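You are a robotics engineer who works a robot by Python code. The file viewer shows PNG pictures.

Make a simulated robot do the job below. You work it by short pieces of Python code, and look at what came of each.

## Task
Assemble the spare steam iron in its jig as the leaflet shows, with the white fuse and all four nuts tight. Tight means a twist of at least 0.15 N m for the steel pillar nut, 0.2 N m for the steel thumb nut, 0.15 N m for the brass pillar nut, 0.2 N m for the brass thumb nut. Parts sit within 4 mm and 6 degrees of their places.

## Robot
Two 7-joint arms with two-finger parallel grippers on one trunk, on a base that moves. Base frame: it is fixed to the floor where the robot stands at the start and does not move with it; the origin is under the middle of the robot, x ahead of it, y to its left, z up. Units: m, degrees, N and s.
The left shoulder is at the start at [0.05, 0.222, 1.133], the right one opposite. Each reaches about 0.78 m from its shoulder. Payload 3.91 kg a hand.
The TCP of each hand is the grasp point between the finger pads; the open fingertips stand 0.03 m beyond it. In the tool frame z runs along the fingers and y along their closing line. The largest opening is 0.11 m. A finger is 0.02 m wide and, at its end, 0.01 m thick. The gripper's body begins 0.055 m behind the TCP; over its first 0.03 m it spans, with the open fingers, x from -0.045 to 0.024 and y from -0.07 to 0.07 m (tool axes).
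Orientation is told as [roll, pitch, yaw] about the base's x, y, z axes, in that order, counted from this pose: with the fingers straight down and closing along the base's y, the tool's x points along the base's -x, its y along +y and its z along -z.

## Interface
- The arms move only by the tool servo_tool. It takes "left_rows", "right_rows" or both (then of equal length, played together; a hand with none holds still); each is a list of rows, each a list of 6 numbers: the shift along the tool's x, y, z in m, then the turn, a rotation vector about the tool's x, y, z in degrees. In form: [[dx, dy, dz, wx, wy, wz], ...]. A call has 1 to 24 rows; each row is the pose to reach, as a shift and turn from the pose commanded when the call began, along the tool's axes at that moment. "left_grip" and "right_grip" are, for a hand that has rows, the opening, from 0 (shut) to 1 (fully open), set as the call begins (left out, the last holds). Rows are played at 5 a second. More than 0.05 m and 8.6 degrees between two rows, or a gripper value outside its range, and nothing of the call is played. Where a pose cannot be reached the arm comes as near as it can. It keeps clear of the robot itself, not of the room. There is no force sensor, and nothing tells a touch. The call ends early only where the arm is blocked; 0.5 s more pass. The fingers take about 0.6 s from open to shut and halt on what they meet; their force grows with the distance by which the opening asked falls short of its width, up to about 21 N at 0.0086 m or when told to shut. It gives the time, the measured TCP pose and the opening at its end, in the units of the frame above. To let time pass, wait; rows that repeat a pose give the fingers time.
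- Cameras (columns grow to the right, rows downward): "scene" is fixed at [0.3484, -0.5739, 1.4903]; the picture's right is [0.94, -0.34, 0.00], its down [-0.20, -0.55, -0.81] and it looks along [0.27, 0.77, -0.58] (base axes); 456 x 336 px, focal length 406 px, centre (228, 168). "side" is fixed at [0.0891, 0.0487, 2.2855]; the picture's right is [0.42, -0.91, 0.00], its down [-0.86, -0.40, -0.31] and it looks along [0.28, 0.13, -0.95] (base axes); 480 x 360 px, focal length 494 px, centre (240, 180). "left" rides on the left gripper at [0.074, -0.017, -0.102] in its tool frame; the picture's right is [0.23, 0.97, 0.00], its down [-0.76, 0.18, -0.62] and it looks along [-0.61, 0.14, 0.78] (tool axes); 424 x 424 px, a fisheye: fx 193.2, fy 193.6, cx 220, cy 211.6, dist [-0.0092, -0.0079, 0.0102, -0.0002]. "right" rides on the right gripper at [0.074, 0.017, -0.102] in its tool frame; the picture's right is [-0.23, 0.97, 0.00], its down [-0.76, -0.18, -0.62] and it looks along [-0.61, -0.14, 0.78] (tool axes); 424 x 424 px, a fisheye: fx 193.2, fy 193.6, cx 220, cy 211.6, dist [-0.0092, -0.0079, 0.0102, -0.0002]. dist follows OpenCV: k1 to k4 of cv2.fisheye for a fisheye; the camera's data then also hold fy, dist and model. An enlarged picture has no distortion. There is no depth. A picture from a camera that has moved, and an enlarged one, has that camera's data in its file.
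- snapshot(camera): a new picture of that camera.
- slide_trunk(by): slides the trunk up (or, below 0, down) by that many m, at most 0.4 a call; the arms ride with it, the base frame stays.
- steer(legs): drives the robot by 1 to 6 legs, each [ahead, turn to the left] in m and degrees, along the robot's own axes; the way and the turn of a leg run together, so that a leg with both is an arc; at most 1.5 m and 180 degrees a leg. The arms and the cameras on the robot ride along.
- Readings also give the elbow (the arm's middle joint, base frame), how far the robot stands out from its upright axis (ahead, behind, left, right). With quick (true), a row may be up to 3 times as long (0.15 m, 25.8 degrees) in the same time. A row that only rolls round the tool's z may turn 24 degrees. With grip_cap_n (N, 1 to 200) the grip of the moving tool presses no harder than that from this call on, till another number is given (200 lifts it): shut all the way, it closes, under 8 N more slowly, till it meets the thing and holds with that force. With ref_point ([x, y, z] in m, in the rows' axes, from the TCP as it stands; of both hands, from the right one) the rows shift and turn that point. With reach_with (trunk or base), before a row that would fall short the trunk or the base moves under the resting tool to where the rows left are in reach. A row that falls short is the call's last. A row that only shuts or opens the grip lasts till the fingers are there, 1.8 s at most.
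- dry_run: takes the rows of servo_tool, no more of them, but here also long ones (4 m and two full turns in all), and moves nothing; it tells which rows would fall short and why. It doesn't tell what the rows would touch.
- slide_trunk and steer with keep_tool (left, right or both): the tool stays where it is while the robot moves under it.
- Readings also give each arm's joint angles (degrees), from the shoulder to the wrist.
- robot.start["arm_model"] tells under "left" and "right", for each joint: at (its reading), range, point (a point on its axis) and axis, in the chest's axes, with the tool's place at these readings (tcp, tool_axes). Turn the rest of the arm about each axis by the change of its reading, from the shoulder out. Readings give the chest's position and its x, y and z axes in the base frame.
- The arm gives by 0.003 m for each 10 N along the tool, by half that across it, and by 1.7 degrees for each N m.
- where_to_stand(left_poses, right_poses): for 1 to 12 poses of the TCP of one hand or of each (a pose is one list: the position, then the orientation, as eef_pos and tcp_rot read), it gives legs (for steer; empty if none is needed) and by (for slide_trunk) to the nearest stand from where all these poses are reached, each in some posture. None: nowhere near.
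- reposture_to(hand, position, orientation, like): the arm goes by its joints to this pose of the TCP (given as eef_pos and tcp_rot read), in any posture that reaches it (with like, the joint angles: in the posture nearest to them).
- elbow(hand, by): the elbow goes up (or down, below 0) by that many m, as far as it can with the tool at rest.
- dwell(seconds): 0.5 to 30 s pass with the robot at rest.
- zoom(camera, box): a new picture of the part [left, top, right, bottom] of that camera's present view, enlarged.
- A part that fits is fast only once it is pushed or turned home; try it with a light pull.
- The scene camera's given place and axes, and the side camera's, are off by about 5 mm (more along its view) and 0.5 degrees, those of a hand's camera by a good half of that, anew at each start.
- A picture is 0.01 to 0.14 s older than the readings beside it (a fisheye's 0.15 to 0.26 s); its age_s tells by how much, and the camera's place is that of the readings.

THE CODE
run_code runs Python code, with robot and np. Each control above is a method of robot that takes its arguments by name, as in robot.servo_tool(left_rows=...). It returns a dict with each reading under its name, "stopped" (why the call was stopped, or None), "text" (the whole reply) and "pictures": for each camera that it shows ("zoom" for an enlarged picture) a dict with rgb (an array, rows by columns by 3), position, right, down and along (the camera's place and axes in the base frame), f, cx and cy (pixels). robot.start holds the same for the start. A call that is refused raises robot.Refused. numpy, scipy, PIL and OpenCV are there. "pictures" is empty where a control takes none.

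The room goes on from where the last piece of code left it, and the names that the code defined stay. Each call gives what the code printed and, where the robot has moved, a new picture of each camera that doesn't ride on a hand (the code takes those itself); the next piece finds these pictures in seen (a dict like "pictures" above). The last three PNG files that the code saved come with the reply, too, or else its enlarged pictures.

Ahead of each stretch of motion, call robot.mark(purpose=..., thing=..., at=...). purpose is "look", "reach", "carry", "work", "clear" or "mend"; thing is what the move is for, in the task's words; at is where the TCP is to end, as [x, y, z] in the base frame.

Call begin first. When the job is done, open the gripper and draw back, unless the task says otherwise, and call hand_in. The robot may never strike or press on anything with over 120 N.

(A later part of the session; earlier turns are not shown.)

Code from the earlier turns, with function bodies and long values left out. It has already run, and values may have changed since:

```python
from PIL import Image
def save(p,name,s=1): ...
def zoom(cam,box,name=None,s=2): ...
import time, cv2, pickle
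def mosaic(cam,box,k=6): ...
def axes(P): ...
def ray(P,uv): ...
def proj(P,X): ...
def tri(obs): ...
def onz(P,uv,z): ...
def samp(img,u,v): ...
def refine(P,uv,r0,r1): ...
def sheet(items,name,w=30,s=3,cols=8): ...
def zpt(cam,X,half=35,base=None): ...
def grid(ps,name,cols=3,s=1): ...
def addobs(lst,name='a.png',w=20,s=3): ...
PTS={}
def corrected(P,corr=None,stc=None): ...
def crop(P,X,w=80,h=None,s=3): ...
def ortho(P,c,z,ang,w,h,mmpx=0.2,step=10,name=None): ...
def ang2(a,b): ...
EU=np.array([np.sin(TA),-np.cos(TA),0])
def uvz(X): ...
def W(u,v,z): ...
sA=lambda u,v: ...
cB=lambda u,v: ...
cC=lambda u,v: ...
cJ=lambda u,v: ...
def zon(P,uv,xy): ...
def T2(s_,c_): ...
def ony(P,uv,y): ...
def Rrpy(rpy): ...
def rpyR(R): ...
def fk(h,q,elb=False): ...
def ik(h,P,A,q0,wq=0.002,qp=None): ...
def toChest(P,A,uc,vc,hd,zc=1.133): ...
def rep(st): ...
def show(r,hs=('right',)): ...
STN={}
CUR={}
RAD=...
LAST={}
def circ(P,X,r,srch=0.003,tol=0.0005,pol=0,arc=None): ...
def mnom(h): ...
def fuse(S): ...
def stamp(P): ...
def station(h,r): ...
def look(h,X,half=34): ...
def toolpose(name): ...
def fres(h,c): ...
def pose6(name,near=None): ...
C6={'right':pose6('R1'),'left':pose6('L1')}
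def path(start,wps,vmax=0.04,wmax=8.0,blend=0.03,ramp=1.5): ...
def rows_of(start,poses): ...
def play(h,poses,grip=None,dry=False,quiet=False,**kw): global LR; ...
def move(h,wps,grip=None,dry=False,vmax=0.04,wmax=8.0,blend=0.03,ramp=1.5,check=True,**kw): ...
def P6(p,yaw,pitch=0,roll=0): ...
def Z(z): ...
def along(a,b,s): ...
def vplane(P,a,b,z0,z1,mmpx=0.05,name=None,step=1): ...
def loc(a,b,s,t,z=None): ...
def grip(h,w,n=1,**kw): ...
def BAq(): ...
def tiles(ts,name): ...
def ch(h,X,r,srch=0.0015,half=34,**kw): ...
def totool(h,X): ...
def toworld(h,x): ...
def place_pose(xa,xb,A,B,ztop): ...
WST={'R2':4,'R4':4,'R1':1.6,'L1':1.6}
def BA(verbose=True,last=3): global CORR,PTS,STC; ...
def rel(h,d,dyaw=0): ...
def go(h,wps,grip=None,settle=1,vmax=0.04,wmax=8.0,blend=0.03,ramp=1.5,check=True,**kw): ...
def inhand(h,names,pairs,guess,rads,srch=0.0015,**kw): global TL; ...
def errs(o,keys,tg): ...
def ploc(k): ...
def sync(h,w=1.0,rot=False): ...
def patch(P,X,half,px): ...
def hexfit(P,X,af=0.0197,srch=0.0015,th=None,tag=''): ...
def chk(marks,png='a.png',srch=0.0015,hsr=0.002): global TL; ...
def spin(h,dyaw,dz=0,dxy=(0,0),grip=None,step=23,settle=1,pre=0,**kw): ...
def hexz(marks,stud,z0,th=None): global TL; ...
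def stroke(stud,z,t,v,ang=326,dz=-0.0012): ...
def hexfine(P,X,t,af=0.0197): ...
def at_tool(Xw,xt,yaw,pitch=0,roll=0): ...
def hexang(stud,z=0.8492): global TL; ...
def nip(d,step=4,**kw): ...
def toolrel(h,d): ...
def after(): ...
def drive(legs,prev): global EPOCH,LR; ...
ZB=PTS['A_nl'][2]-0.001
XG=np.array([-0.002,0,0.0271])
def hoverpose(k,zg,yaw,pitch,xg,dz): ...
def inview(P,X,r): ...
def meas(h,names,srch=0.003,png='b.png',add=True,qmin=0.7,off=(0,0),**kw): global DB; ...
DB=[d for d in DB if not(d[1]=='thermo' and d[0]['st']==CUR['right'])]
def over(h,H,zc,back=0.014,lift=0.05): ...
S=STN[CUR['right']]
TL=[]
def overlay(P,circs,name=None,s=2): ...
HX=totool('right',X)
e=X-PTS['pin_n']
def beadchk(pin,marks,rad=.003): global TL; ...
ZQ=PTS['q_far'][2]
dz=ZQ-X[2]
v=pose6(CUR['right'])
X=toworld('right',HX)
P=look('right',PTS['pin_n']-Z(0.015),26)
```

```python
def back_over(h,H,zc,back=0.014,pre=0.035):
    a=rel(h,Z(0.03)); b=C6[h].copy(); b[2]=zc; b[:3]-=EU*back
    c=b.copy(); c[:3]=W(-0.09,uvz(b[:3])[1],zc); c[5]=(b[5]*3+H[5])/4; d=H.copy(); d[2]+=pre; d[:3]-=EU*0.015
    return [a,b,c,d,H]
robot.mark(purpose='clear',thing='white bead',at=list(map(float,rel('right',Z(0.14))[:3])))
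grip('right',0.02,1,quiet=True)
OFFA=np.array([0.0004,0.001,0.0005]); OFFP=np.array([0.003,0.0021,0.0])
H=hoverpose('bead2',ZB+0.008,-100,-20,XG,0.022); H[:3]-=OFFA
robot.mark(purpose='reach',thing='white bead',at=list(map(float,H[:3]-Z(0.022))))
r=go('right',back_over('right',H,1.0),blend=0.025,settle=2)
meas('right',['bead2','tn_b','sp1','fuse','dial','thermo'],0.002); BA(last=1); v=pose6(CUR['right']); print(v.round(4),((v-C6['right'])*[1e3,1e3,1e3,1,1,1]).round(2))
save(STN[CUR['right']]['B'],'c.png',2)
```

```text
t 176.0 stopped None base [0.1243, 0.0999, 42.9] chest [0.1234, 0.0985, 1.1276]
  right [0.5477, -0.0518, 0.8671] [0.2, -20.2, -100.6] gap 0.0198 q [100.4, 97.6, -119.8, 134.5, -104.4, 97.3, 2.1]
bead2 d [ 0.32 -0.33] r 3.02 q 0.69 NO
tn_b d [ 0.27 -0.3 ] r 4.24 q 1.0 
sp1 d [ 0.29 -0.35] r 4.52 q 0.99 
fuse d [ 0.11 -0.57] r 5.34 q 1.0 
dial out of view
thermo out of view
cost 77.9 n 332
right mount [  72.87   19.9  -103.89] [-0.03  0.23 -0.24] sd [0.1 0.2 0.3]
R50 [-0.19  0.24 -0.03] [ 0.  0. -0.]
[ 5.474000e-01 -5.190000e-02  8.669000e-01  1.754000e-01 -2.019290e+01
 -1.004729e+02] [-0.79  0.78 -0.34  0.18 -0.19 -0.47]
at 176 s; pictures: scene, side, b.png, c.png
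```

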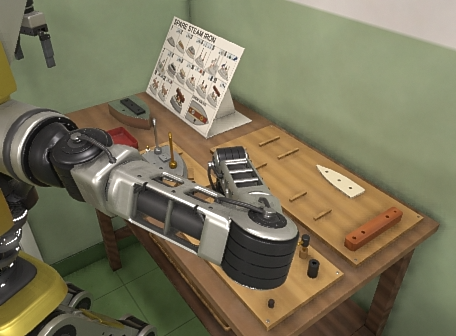

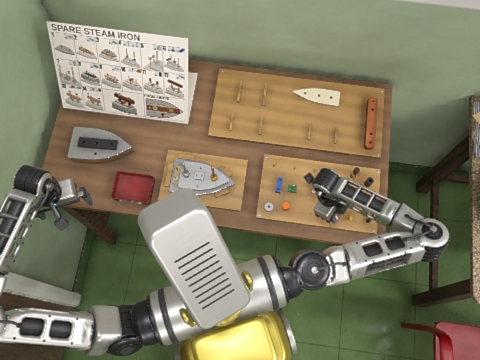

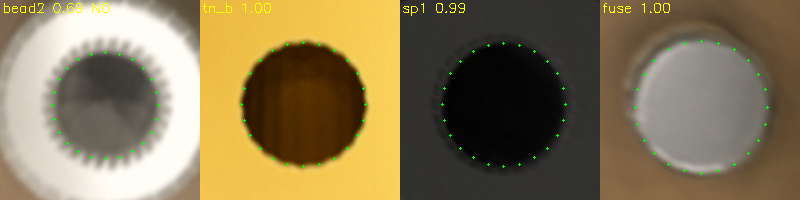

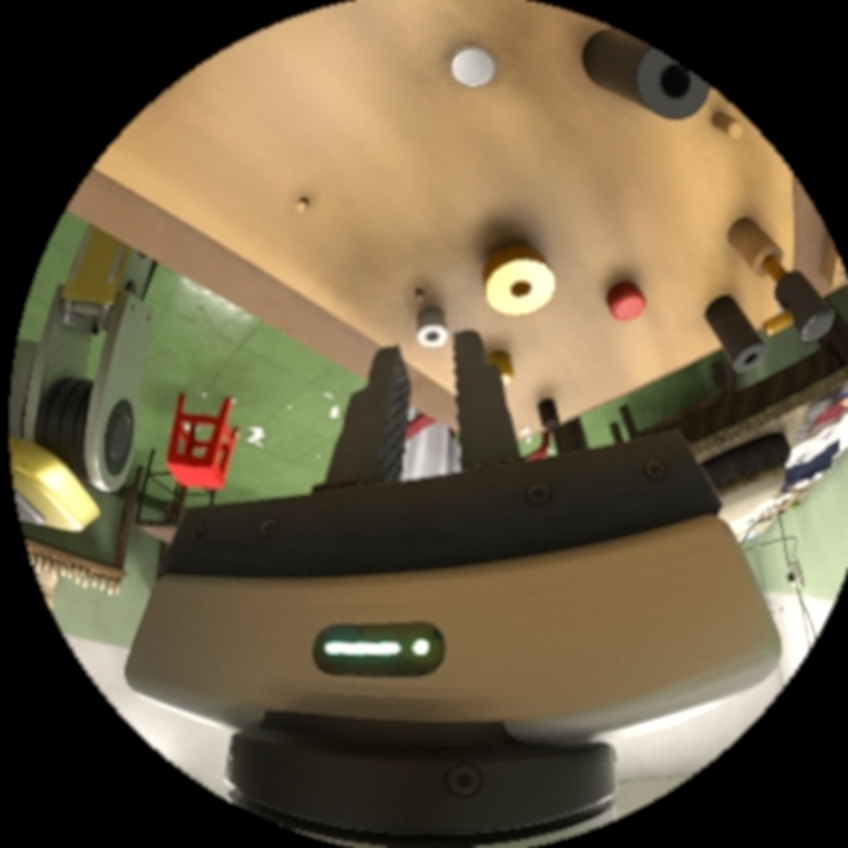

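```python
off=(v-C6['right'])[:3]
G=hoverpose('bead2',ZB+0.008,-100,-20,XG+[0.0007,0,0],0); G[:3]-=off+Z(0.0002)
r=go('right',[G],vmax=0.012,settle=0); r=grip('right',0,2); station('right',r)
RAD['tn_b']=.0042; RAD['fuse']=.0053
meas('right',['tn_b','sp1','fuse'],0.0015,png=None); BA(last=1); print(pose6(CUR['right']).round(4),C6['right'].round(4))
TL=[]; X=ch('right',PTS['bead2'],.003,half=18,tol=0.0003); HX=totool('right',X); print(HX*1000,totool('right',PTS['bead2'])*1000); tiles(TL,'a.png'); save(look('right',PTS['bead2']-Z(.005),18),'c.png',2)
```

```text
t 177.1 stopped None base [0.1243, 0.0999, 42.9] chest [0.1235, 0.0986, 1.1276]
  right [0.5481, -0.0533, 0.8449] [0.2, -20.2, -100.6] gap 0.0198 q [97.6, 95.8, -122.1, 132.6, -106.9, 93.0, 3.0]
t 177.9 stopped None base [0.1243, 0.0999, 42.9] chest [0.1235, 0.0986, 1.1276]
  right [0.5482, -0.0533, 0.8448] [0.2, -20.2, -100.6] gap 0.0115 q [97.6, 95.8, -122.1, 132.6, -106.9, 93.0, 3.0]
tn_b d [-0.84 -0.41] r 4.24 q 1.0 
sp1 d [-1.34 -0.62] r 4.49 q 1.0 
fuse d [-0.87 -0.72] r 5.31 q 0.89 
cost 81.0 n 335
right mount [  72.9    19.93 -104.02] [-0.03  0.22 -0.23] sd [0.1 0.2 0.3]
R51 [0.7  0.67 0.45] [ 0.01 -0.01  0.  ]
[ 5.486000e-01 -5.220000e-02  8.462000e-01  2.247000e-01 -2.026350e+01
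 -1.004745e+02] [ 5.493e-01 -5.310e-02  8.461e-01  0.000e+00 -2.000e+01 -1.000e+02]
  circ [ 0.54652 -0.06345  0.82511] d [-0.03 -0.68] r 3.25 q 0.65
[-3.37854929 -0.10132011 23.76930524] [-2.74499952 -0.19126068 23.53505254]
at 178 s; pictures: scene, side, a.png, c.png
```

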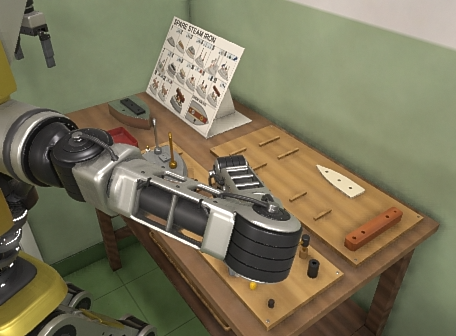

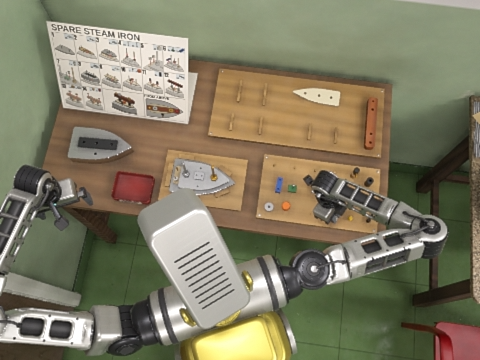

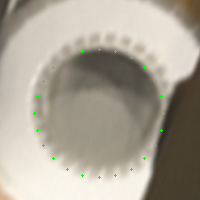

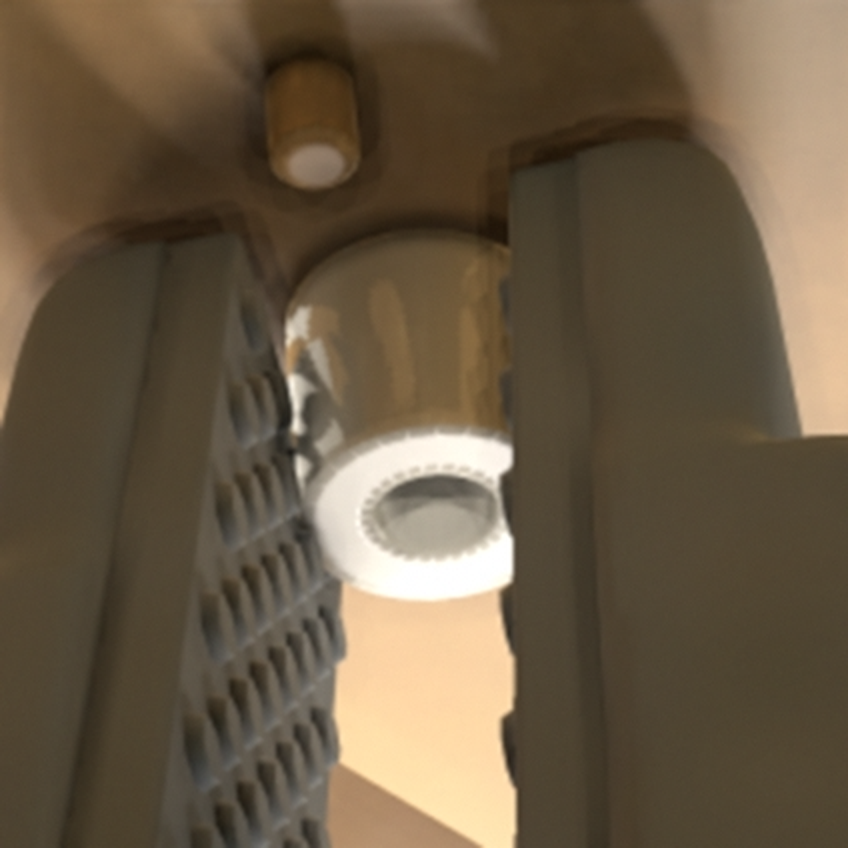

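```python
HX=np.array([-0.0030,-0.0001,0.0236])
H=at_tool(PTS['pin_f']+Z(0.012+0.004),HX,-73,-20); H[:3]-=OFFP
robot.mark(purpose='carry',thing='white bead',at=list(map(float,H[:3]-Z(0.028))))
r=go('right',over('right',H,1.0),blend=0.025,ramp=2,settle=2)
X=beadchk('pin_f',['pin_n','q_far','q_near','B_nl']); save(STN[CUR['right']]['B'],'c.png',2)
```

```text
t 182.4 stopped None base [0.1243, 0.0999, 42.9] chest [0.1235, 0.0986, 1.1271]
  right [0.4772, 0.4536, 0.885] [0.2, -20.1, -73.7] gap 0.0115 q [89.8, -15.1, -110.4, 37.0, -78.5, 97.3, -13.0]
pin_n d [-0.36 -1.05] r 1.28 q 0.81 
q_far d [3.07 2.68] r 2.93 q 0.39 NO
q_near d [-1.25  2.68] r 3.0 q 0.43 NO
B_nl d [ 0.58 -0.74] r 3.38 q 0.82 
cost 81.5 n 337
right mount [  72.9    19.93 -104.03] [-0.03  0.22 -0.23] sd [0.1 0.2 0.3]
R52 [ 0.26  0.18 -0.63] [ 0.01 -0.01 -0.01]
[  0.4768   0.4535   0.8856   0.2611 -20.1147 -73.6405] [ 1.96  1.28 -0.4   0.26 -0.11 -0.64]
  circ [0.47995 0.44289 0.86443] d [ 0.07 -0.08] r 2.99 q 0.65
in hand [-3.09 -0.05 23.63] err [-0.96 -0.94 15.57]
at 182 s; pictures: scene, side, a.png, c.png
```

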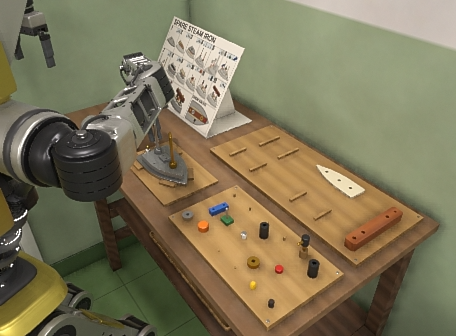

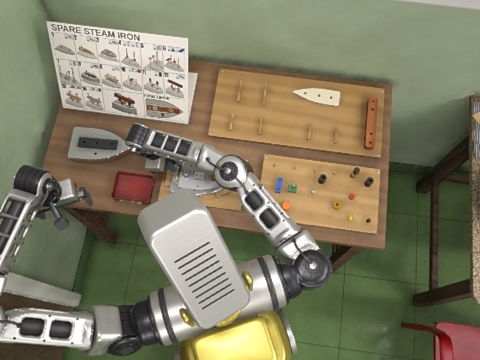

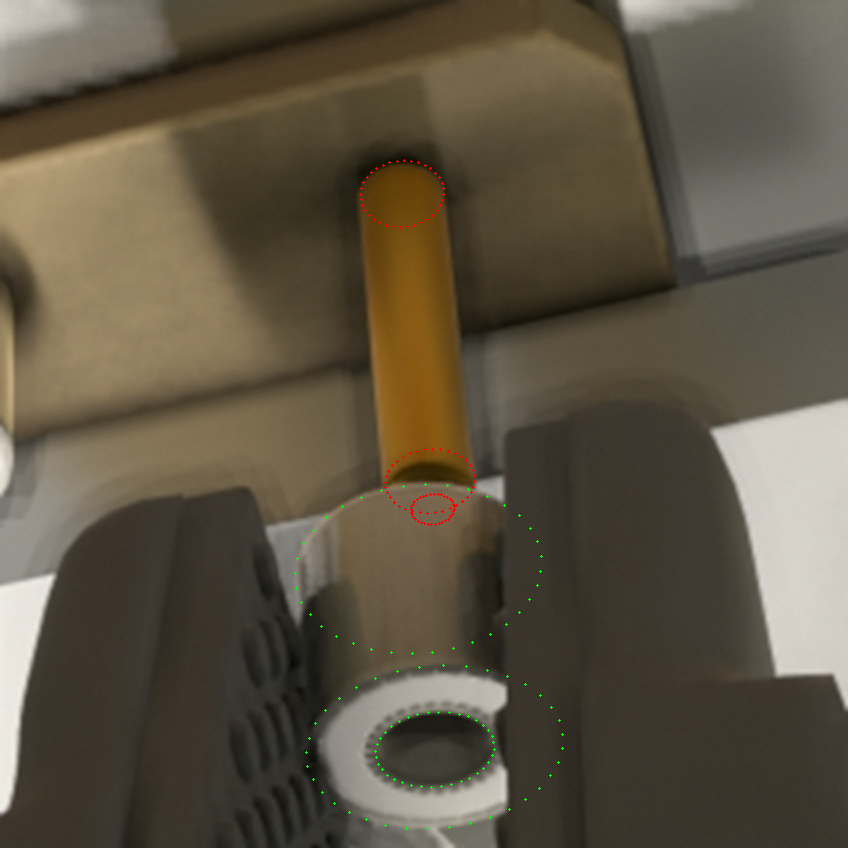

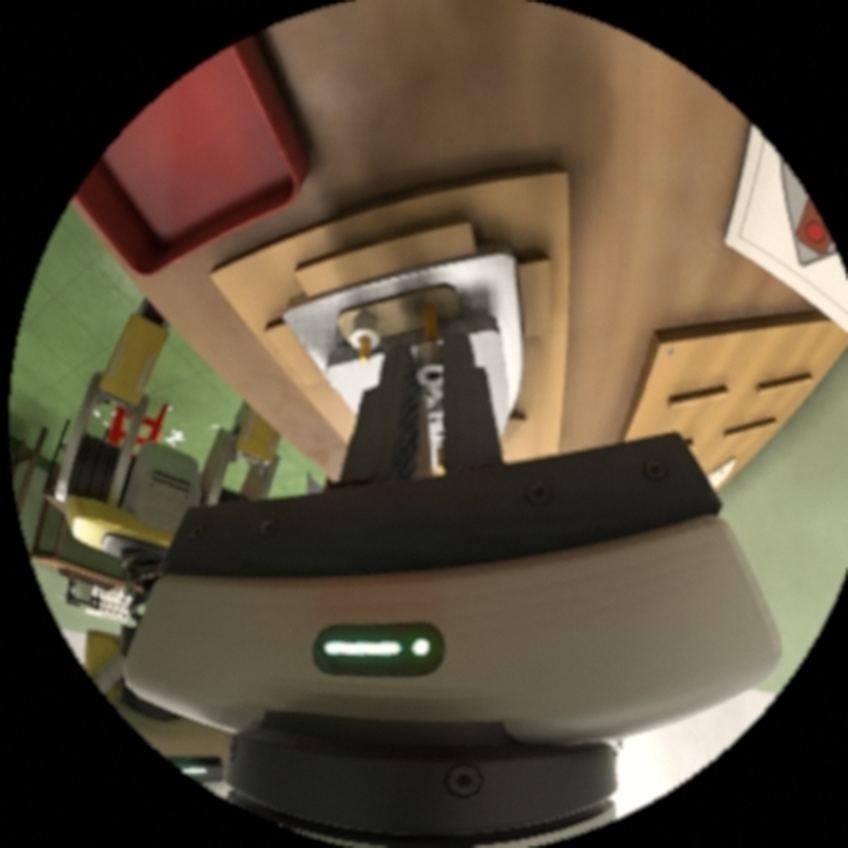

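```python
e=X-PTS['pin_f']; c=np.r_[-e[:2]+[0.0002,0.0003],0]; dz=PTS['q_far'][2]-X[2]
r=go('right',[rel('right',c+Z(-0.0015)),rel('right',c+Z(dz))],vmax=0.004,blend=0.001,ramp=2.5,settle=2)
meas('right',['pin_n','pin_f','B_nl'],0.003,png=None); BA(last=1); v=pose6(CUR['right']); print(v.round(4),((v-C6['right'])*[1e3,1e3,1e3,1,1,1]).round(2))
X=toworld('right',HX); print(X,(X-PTS['pin_f'])*1000)
P=look('right',(PTS['pin_n']+PTS['pin_f'])/2-Z(0.015),40); overlay(P,[(X,.0065,(0,255,0)),(X-Z(.012),.0065,(0,255,0))]+[(np.r_[PTS[k][:2],ZQ-.012],.0065,(255,0,0)) for k in('pin_n','pin_f')],'a.png');
```

```text
t 184.9 stopped None base [0.1243, 0.0999, 42.9] chest [0.1233, 0.0986, 1.1271]
  right [0.4786, 0.4548, 0.8572] [0.2, -20.0, -73.7] gap 0.0115 q [86.1, -16.8, -111.7, 32.7, -79.8, 95.2, -14.9]
pin_n d [-1.76  0.57] r 0.97 q 0.64 NO
pin_f d [-0.29 -0.48] r 1.28 q 0.86 
B_nl d [ 0.13 -0.19] r 3.44 q 0.83 
cost 82.0 n 339
right mount [  72.9    19.94 -104.02] [-0.03  0.22 -0.23] sd [0.1 0.2 0.3]
R53 [ 0.29  0.03 -0.25] [ 0. -0. -0.]
[ 4.78500e-01  4.54400e-01  8.57600e-01  4.67000e-02 -2.01155e+01
 -7.35877e+01] [ 2.5   0.95  0.15  0.05 -0.12 -0.59]
[0.48150219 0.44385578 0.83650288] [  0.60974706   0.01833524 -12.39257349]
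at 185 s; pictures: scene, side, a.png
```

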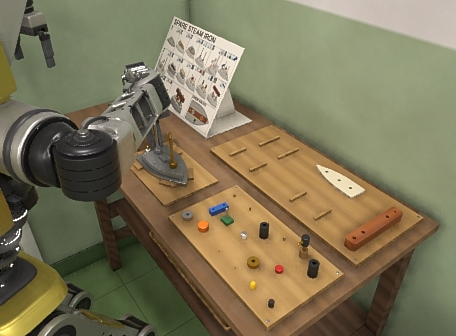

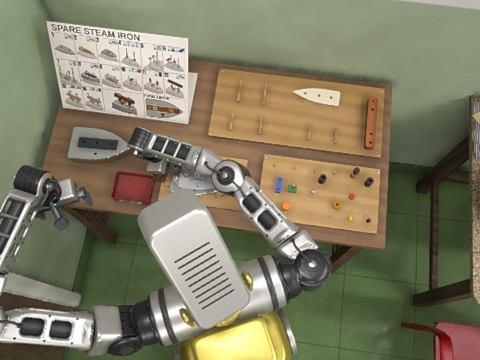

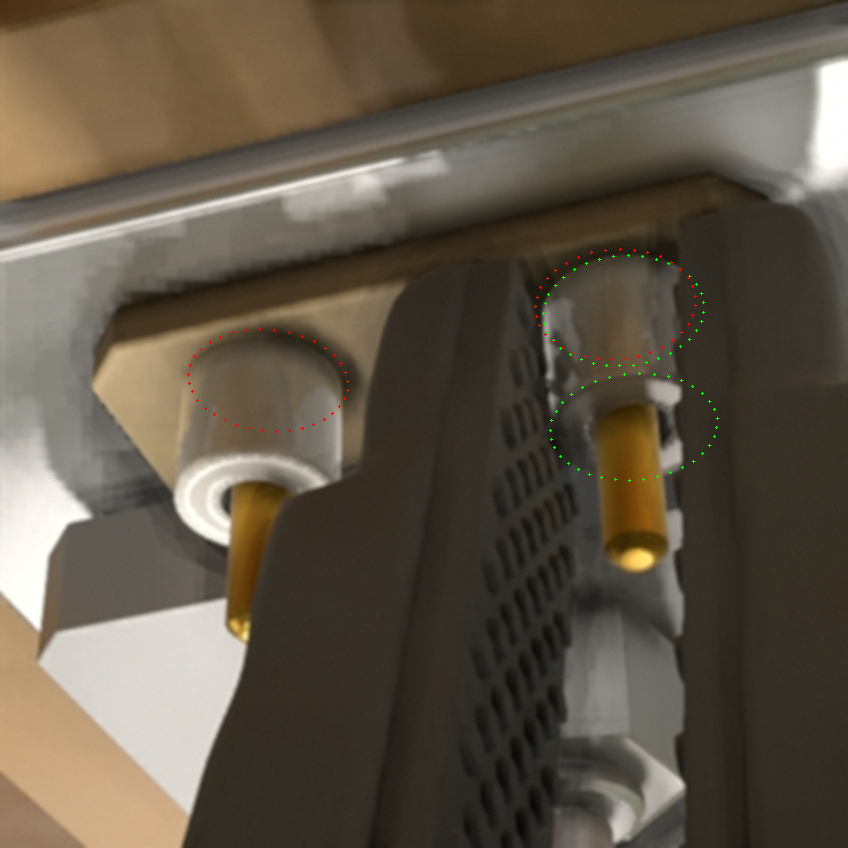

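```python
robot.mark(purpose='clear',thing='white bead',at=list(map(float,rel('right',Z(0.14))[:3])))
r=play('right',[rel('right',Z(-0.0006))],grip=0.017,quiet=True)
PTS['blue_c']=(PTS['blue1']+PTS['blue2'])/2; yb=ang2(PTS['blue2'],PTS['blue1'])-90; print(PTS['blue_c'],yb)
XB=np.array([-0.001,0,0.0265])
H=hoverpose('blue_c',ZB+0.0095,yb,-20,XB,0.025); H[:3]-=np.array([0.0008,0.001,0.0])
robot.mark(purpose='reach',thing='blue terminal block',at=list(map(float,H[:3]-Z(0.025))))
ps=path(C6['right'],back_over('right',H,1.0,pre=0.04),blend=0.025)
k=int(np.argmax(ps[:,2]>0.91))+1
def check(h,ps):
    idx=np.unique(np.linspace(0,len(ps)-1,min(24,len(ps))).round().astype(int)); t=robot.dry_run(**{h+'_rows':rows_of(C6[h],ps[idx])})['text']
    if not t.startswith('every'): raise RuntimeError(t)
check('right',ps)
play('right',ps[:k],quiet=True); r=play('right',np.vstack([ps[k:],ps[-1:],ps[-1:]]),grip=0.06); station('right',r)
meas('right',['blue1','blue2','tn_s','thermo','dial','A_nl','A_fl'],0.002); BA(last=1); v=pose6(CUR['right']); print(v.round(4),((v-C6['right'])*[1e3,1e3,1e3,1,1,1]).round(2))
save(STN[CUR['right']]['B'],'c.png',2)
```

```text
[0.57145572 0.1358696  0.82725817] -77.08046669090825
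t 189.7 stopped None base [0.1243, 0.0999, 42.9] chest [0.1235, 0.0986, 1.1277]
  right [0.5698, 0.1461, 0.8729] [0.4, -20.0, -77.6] gap 0.0603 q [99.9, 51.0, -117.7, 114.9, -92.1, 89.4, 2.9]
blue1 d [ 0.19 -0.15] r 2.9 q 1.0 
blue2 d [ 0.14 -0.16] r 2.89 q 1.0 
tn_s d [0.18 0.08] r 4.25 q 1.0 
thermo d [-0.15 -0.71] r 1.87 q 0.71 
dial d [ 0.38 -0.79] r 10.99 q 0.36 NO
A_nl d [ 0.29 -0.  ] r 3.24 q 0.88 
A_fl d [ 0.39 -0.16] r 3.23 q 1.0 
cost 82.8 n 345
right mount [  72.91   19.94 -104.03] [-0.03  0.22 -0.24] sd [0.1 0.2 0.3]
R54 [-0.13  0.04 -0.04] [-0.    0.02  0.01]
[  0.5696   0.1457   0.8725   0.3958 -20.0427 -77.435 ] [ 1.2   1.08  0.51  0.4  -0.04 -0.35]
at 190 s; pictures: scene, side, b.png, c.png
```

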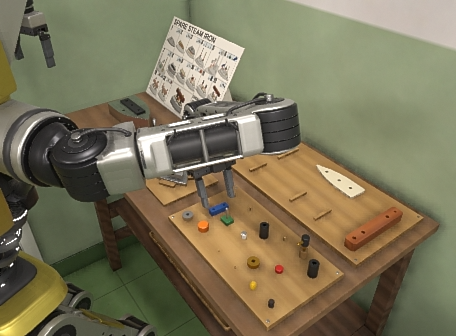

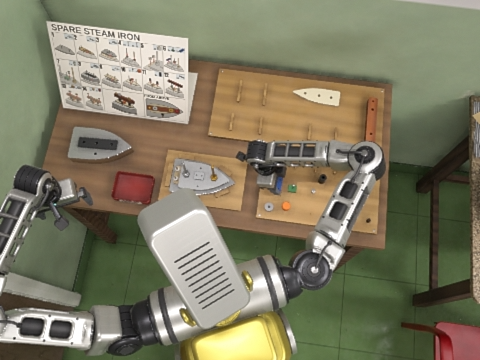

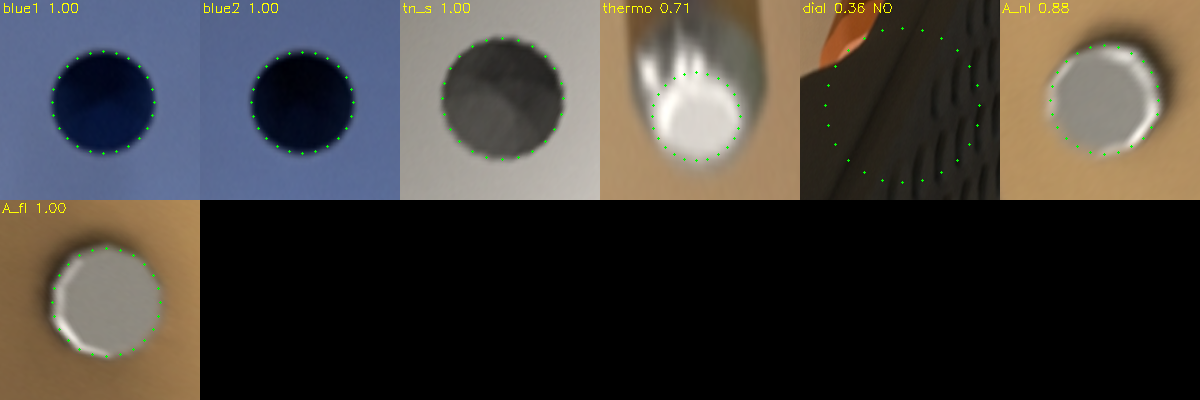

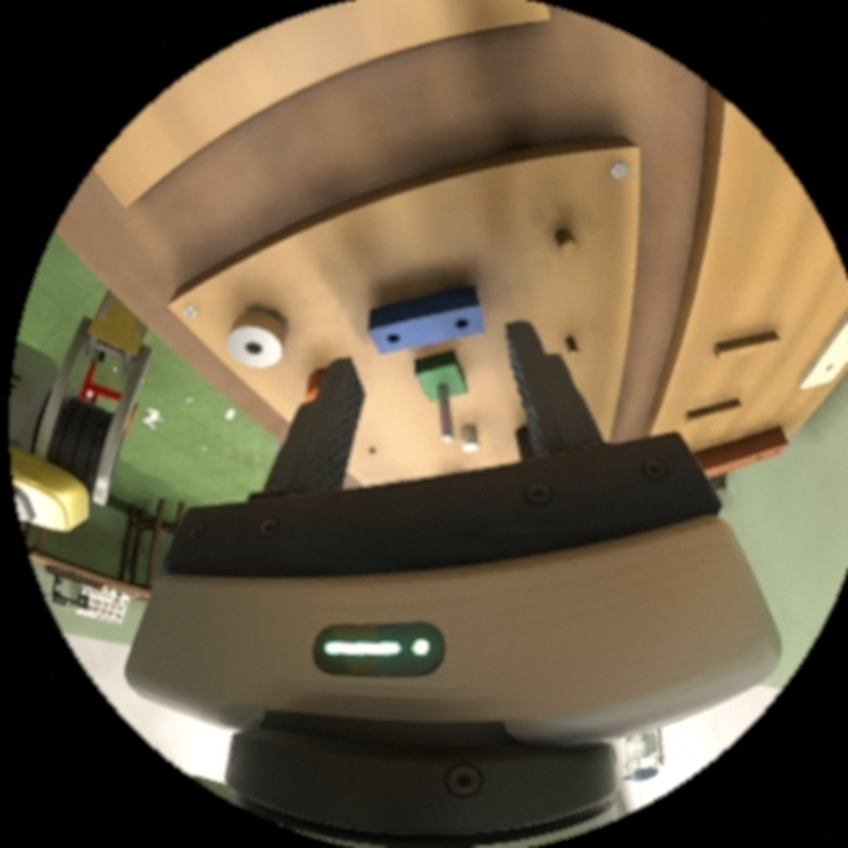

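```python
DB=[d for d in DB if not(d[1]=='thermo' and d[0]['st']==CUR['right'])]
off=(v-C6['right'])[:3]; PTS['blue_c']=(PTS['blue1']+PTS['blue2'])/2
G=hoverpose('blue_c',ZB+0.0095,yb+0.3,-20,XB,0); G[:3]-=off
r=go('right',[G],vmax=0.012,settle=0); r=grip('right',0,2); station('right',r)
meas('right',['tn_s','A_nl','A_fl'],0.0015,png=None); BA(last=1); print(pose6(CUR['right']).round(4),C6['right'].round(4))
TL=[]; o={k:ch('right',PTS[k],.0029,half=18,tol=0.0003) for k in('blue1','blue2')}; HT={k:totool('right',x) for k,x in o.items()}; print({k:(x*1000).round(2) for k,x in HT.items()},np.linalg.norm(o['blue1']-o['blue2'])); tiles(TL,'a.png'); save(STN[CUR['right']]['B'],'c.png',2)
```

```text
t 191.0 stopped None base [0.1243, 0.0999, 42.9] chest [0.1246, 0.0988, 1.1265]
  right [0.5687, 0.1457, 0.8462] [0.4, -20.0, -77.4] gap 0.0603 q [98.3, 49.6, -120.5, 113.8, -94.0, 85.8, 3.7]
t 191.7 stopped None base [0.1243, 0.0999, 42.9] chest [0.1246, 0.0988, 1.1265]
  right [0.5691, 0.1454, 0.8461] [0.0, -19.8, -77.3] gap 0.0475 q [98.3, 49.9, -120.4, 113.6, -93.7, 85.6, 3.1]
tn_s d [0.62 0.37] r 4.23 q 1.0 
A_nl d [0.76 0.17] r 3.25 q 0.79 
A_fl d [0.24 0.11] r 3.22 q 0.9 
cost 82.9 n 347
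right mount [  72.92   19.94 -104.04] [-0.03  0.22 -0.24] sd [0.1 0.2 0.3]
R55 [-0.33  0.    0.22] [-0.    0.01 -0.01]
[ 5.69200e-01  1.44500e-01  8.47000e-01 -7.80000e-03 -1.98857e+01
 -7.72233e+01] [  0.568    0.1445   0.8465   0.     -20.     -76.7805]
  circ [0.58575 0.13917 0.82731] d [-0.35 -0.05] r 2.92 q 1.0
  circ [0.55653 0.13241 0.82728] d [-0.34 -0.11] r 2.92 q 1.0
{'blue1': array([-1.64, 14.99, 21.54]), 'blue2': array([ -1.76, -15.  ,  21.62])} 0.029989277201690475
at 192 s; pictures: scene, side, a.png, c.png
```

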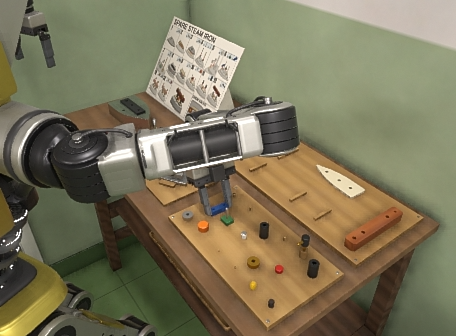

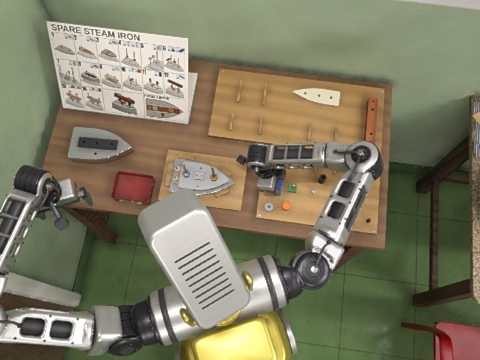

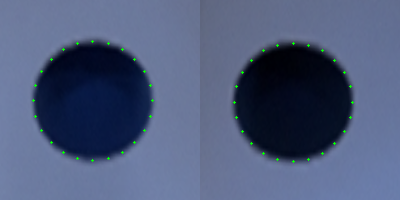

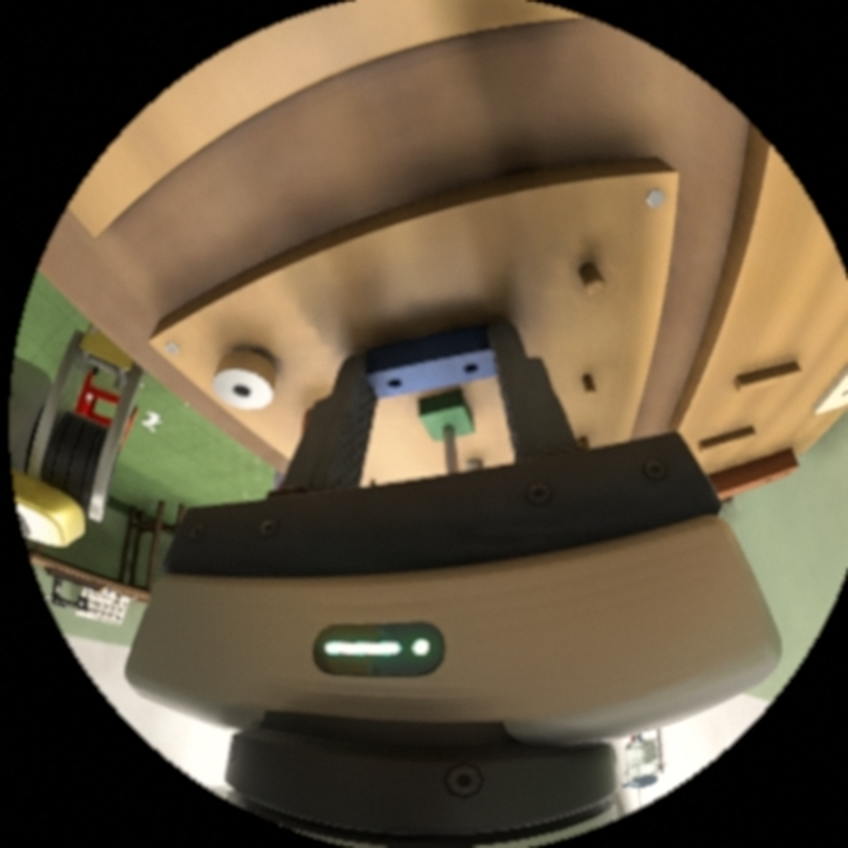

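```python
def two_pose(xa,xb,A,B,z,yaw0,pitch):
    yaw=yaw0
    for _ in range(3):
        R=Rrpy([0,pitch,yaw]); yaw+=(ang2(A,B)-ang2(R@xa,R@xb)+180)%360-180
    m=(np.array(A)+B)/2; m[2]=z
    return at_tool(m,(xa+xb)/2,yaw,pitch)
H=two_pose(HT['blue2'],HT['blue1'],PTS['pin_n'],PTS['pin_f'],PTS['pin_n'][2]+0.014+0.005,-73,-20); H[:3]-=np.array([0.0025,0.0016,-0.0002]); H[5]+=0.4; print(H)
robot.mark(purpose='carry',thing='blue terminal block',at=list(map(float,H[:3]-Z(0.017))))
r=go('right',over('right',H,1.003),blend=0.025,ramp=2,settle=2)
save(STN[CUR['right']]['B'],'c.png',2)
meas('right',['pin_n','pin_f','q_far','q_near','q_t1','q_t2','B_nl'],0.003,add=False);
```

```text
[  0.46146512   0.44637461   0.88781069   0.         -20.
 -72.55995849]
t 195.5 stopped None base [0.1243, 0.0999, 42.9] chest [0.123, 0.1001, 1.1303]
  right [0.4641, 0.4487, 0.8875] [-0.1, -20.0, -72.8] gap 0.0475 q [90.3, -13.2, -109.1, 42.9, -78.9, 96.9, -9.8]
pin_n d [-3.04  2.96] r 0.82 q 0.61 NO
pin_f d [-3.24  3.19] r 1.32 q 0.69 NO
q_far d [-1.48 -0.84] r 2.81 q 0.75 
q_near d [-1.32 -1.02] r 2.84 q 0.94 
q_t1 d [-1.09 -0.86] r 2.33 q 0.68 NO
q_t2 d [-1.19 -0.72] r 2.31 q 0.62 NO
B_nl d [-1.13 -0.35] r 3.39 q 0.74
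at 195 s; pictures: scene, side, c.png, b.png
```

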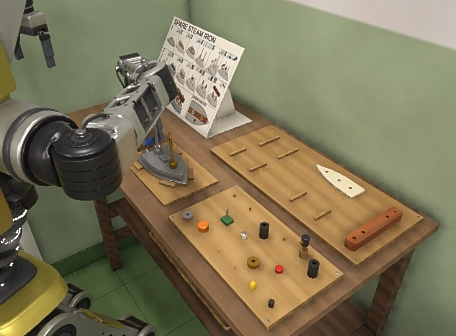

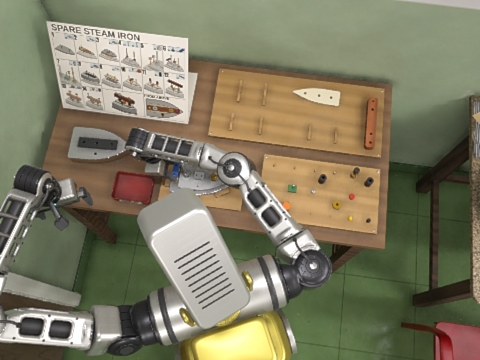

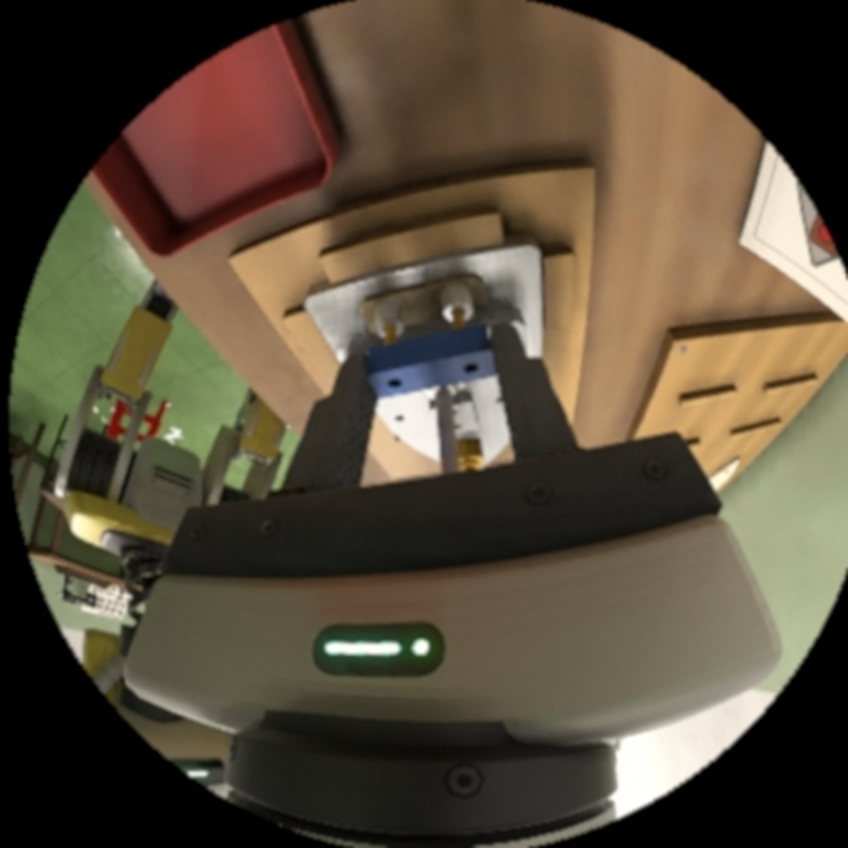

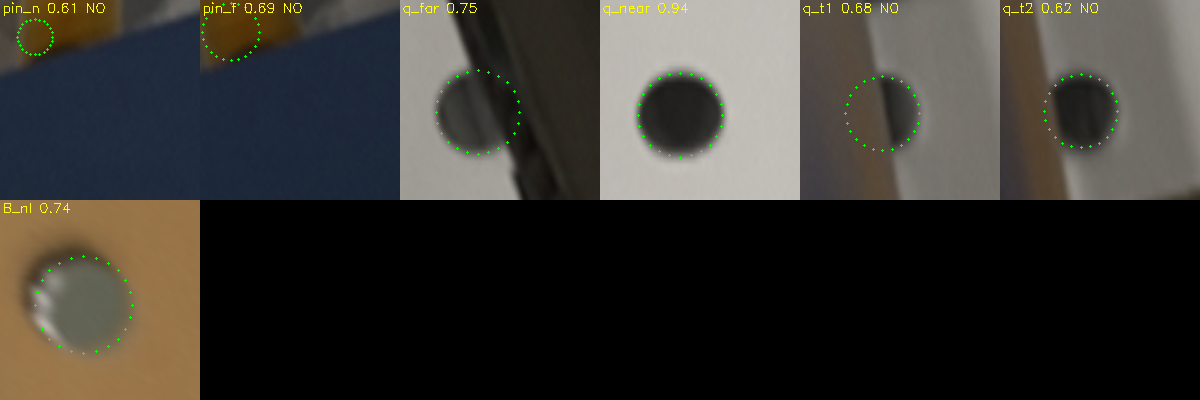

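```python
for k in('q_far','q_near','B_nl'): DB.append(LAST[k])
WST[CUR['right']]=1.6; BA(last=1); v=pose6(CUR['right']); print(v.round(4),((v-C6['right'])*[1e3,1e3,1e3,1,1,1]).round(2))
RAD.update(blue1=.0029,blue2=.0029)
o=inhand('right',['blue2','blue1'],('blue2','blue1',0.030),HT,RAD,0.001,blue1=dict(half=18,tol=.0003),blue2=dict(half=18,tol=.0003))
e,dy=errs(o,('blue2','blue1'),('pin_n','pin_f')); print({k:(totool('right',x)*1000).round(2) for k,x in o.items()})
P=look('right',(PTS['pin_n']+PTS['pin_f'])/2-Z(0.005),36)
overlay(P,[(x,.0029,(0,255,0)) for x in o.values()]+[(x-Z(.014),.0029,(0,255,0)) for x in o.values()]+[(np.r_[PTS[k][:2],z],.0024,(255,0,0)) for k in('pin_n','pin_f') for z in(ZQ,ZQ+0.011)],'a.png');
```

```text
cost 85.7 n 350
right mount [  72.92   19.94 -104.04] [-0.04  0.22 -0.24] sd [0.1 0.2 0.3]
R56 [ 1.25  0.53 -0.15] [ 0.02 -0.03  0.01]
[  0.4657   0.4483   0.8875  -0.0832 -19.9981 -72.749 ] [ 4.2   1.94 -0.28 -0.08  0.   -0.19]
  circ [0.45403 0.43521 0.86784] d [ 0.04 -0.01] r 2.92 q 1.0
  circ [0.48263 0.44424 0.86783] d [0.04 0.01] r 2.92 q 1.0
scale 1.0002
err [ 1.76  0.33 18.87] yaw 0.21
{'blue2': array([ -1.79, -14.98,  21.64]), 'blue1': array([-1.66, 15.02, 21.56])}
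at 195 s; pictures: a.png
```

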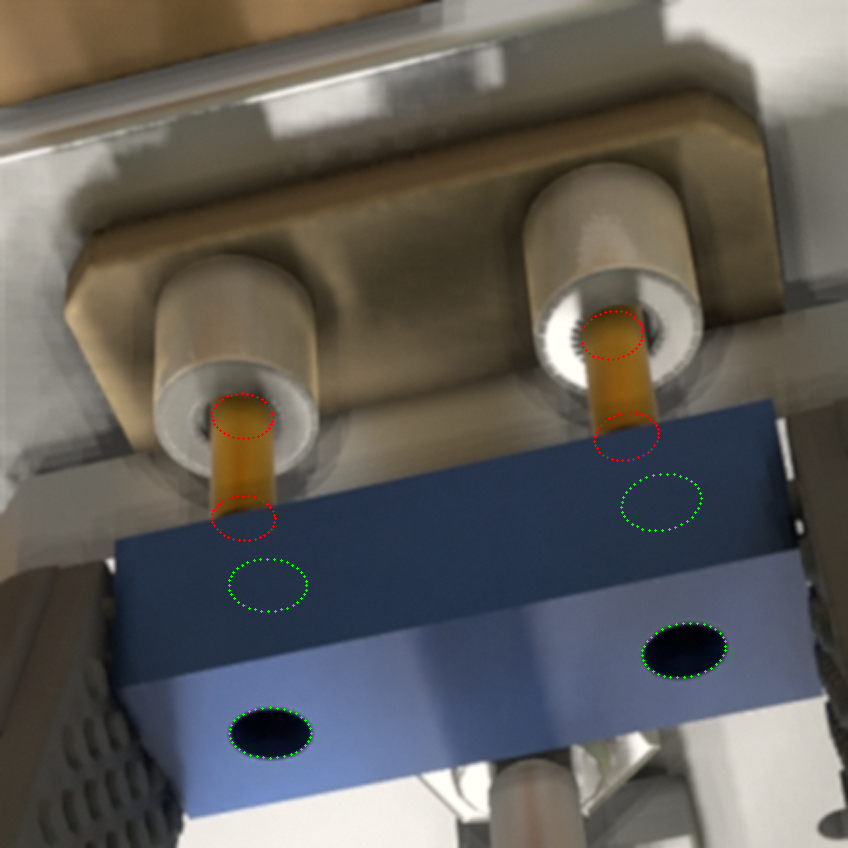

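```python
HT={k:totool('right',x) for k,x in o.items()}
c=np.r_[-e[:2]+[0,0.0003],0]; dz=PTS['q_far'][2]+0.014-o['blue1'][2]-0.001
r=go('right',[rel('right',c+Z(-0.002)),rel('right',c+Z(dz))],vmax=0.003,blend=0.001,ramp=2,settle=2)
meas('right',['q_far','q_near','B_nl'],0.003); WST[CUR['right']]=1.6; BA(last=1); v=pose6(CUR['right']); print(v.round(4),((v-C6['right'])*[1e3,1e3,1e3,1,1,1]).round(2))
o=inhand('right',['blue2','blue1'],('blue2','blue1',0.030),HT,RAD,0.001,blue1=dict(half=18,tol=.0003),blue2=dict(half=18,tol=.0003)); errs(o,('blue2','blue1'),('pin_n','pin_f')); print(o)
save(look('right',(PTS['pin_n']+PTS['pin_f'])/2-Z(0.008),38),'a.png',2)
```

```text
t 197.7 stopped None base [0.1243, 0.0999, 42.9] chest [0.1231, 0.1001, 1.1303]
  right [0.463, 0.4483, 0.8707] [0.1, -19.8, -72.9] gap 0.0475 q [88.4, -13.8, -110.0, 42.0, -79.8, 95.3, -9.7]
q_far d [-0.39 -0.72] r 2.65 q 0.61 NO
q_near d [-0.22 -0.47] r 2.81 q 0.96 
B_nl d [ 0.36 -0.36] r 3.4 q 0.78 
cost 85.9 n 352
right mount [  72.92   19.95 -104.04] [-0.04  0.22 -0.25] sd [0.1 0.2 0.3]
R57 [ 0.21 -0.06 -0.26] [0.01 0.   0.  ]
[ 4.63800e-01  4.47700e-01  8.70000e-01  5.10000e-02 -1.98419e+01
 -7.27973e+01] [ 4.13  1.34  1.02  0.05  0.16 -0.24]
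  circ [0.45224 0.43467 0.85025] d [0.02 0.03] r 2.93 q 0.94
  circ [0.48085 0.44366 0.85031] d [0.02 0.  ] r 2.92 q 0.88
scale 1.0001
err [-0.02 -0.24  1.32] yaw 0.15
{'blue2': array([0.4522403 , 0.43464984, 0.85024039]), 'blue1': array([0.48085868, 0.443649  , 0.85029883])}
at 198 s; pictures: scene, side, b.png, a.png
```

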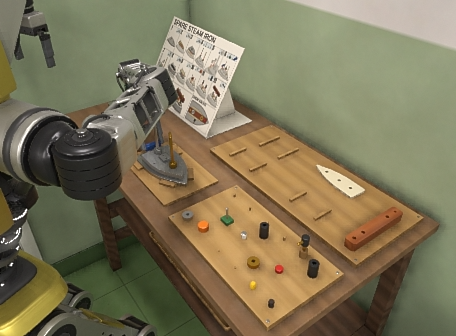

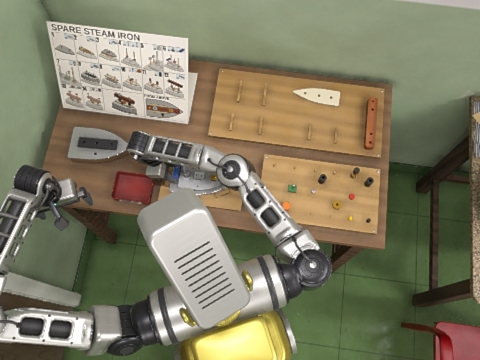

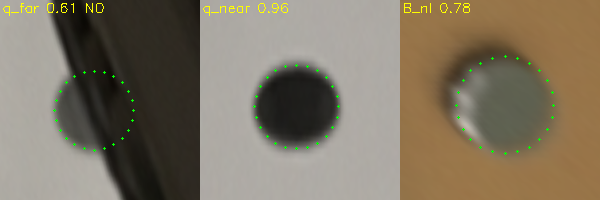

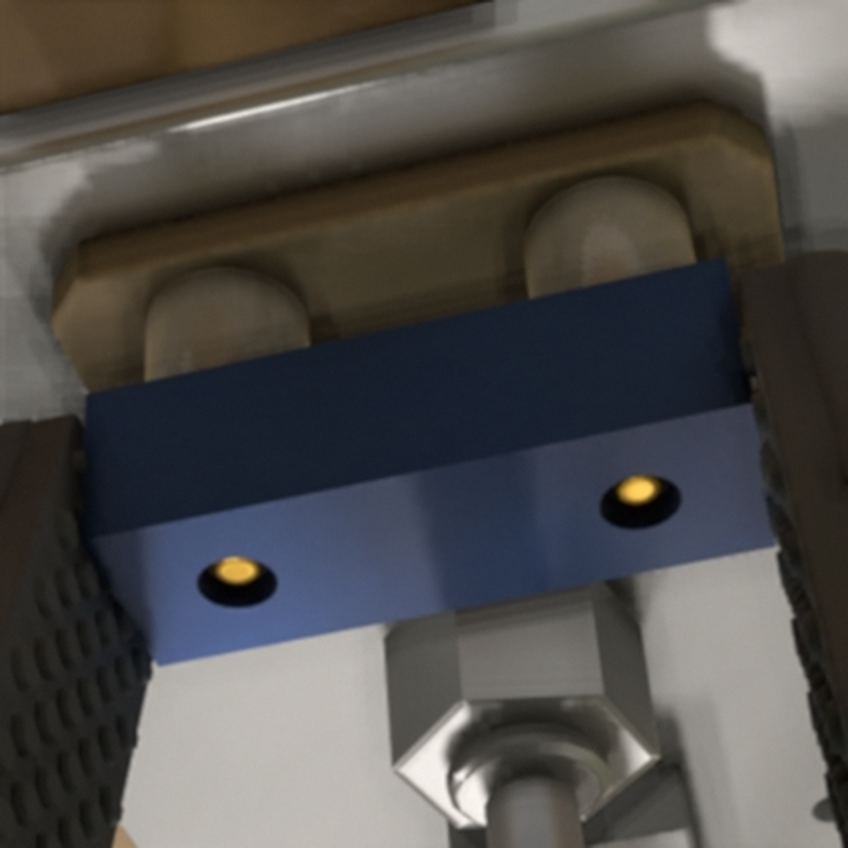

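```python
robot.mark(purpose='work',thing='blue terminal block',at=list(map(float,C6['right'][:3])))
r=go('right',[rel('right',Z(-0.0035))],vmax=0.002,ramp=1,settle=2)
meas('right',['q_near','B_nl'],0.003,png=None); meas('right',['pin_n','pin_f'],0.001,qmin=0.5); WST[CUR['right']]=1.6; BA(last=1); v=pose6(CUR['right']); print(v.round(4),((v-C6['right'])*[1e3,1e3,1e3,1,1,1]).round(2))
o=inhand('right',['blue2','blue1'],('blue2','blue1',0.030),HT,RAD,0.001,blue1=dict(half=18,tol=.0003),blue2=dict(half=18,tol=.0003)); errs(o,('blue2','blue1'),('pin_n','pin_f')); print(o,{k:(totool('right',x)*1000).round(2) for k,x in o.items()})
save(look('right',(PTS['pin_n']+PTS['pin_f'])/2-Z(0.008),38),'a.png',2)
```

```text
t 198.8 stopped None base [0.1243, 0.0999, 42.9] chest [0.1228, 0.0996, 1.1304]
  right [0.463, 0.4484, 0.8707] [0.1, -19.9, -72.9] gap 0.0475 q [88.2, -14.0, -110.0, 41.6, -79.8, 95.4, -9.9]
q_near d [-0.15 -0.52] r 2.81 q 0.94 
B_nl d [ 0.47 -0.33] r 3.42 q 0.78 
pin_n d [-0.19 -0.8 ] r 1.3 q 0.81 
pin_f d [-0.25 -0.6 ] r 1.23 q 0.78 
cost 87.5 n 356
right mount [  72.93   19.95 -104.05] [-0.04  0.22 -0.25] sd [0.1 0.2 0.3]
R58 [ 0.31  0.43 -0.21] [-0.02  0.01 -0.04]
[ 4.63900e-01  4.48200e-01  8.70100e-01  4.53000e-02 -1.99354e+01
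 -7.28496e+01] [ 4.16  1.85  4.64  0.05  0.06 -0.29]
  circ [0.45226 0.43514 0.85038] d [0.02 0.02] r 2.93 q 0.96
  circ [0.48089 0.44412 0.85044] d [ 0.02 -0.  ] r 2.93 q 0.88
scale 1.0001
err [0.02 0.24 1.4 ] yaw 0.09
{'blue2': array([0.45226406, 0.43513563, 0.85037753]), 'blue1': array([0.48088991, 0.44411101, 0.85043292])} {'blue2': array([ -1.78, -14.95,  21.65]), 'blue1': array([-1.67, 15.05, 21.57])}
at 199 s; pictures: scene, side, b.png, a.png
```

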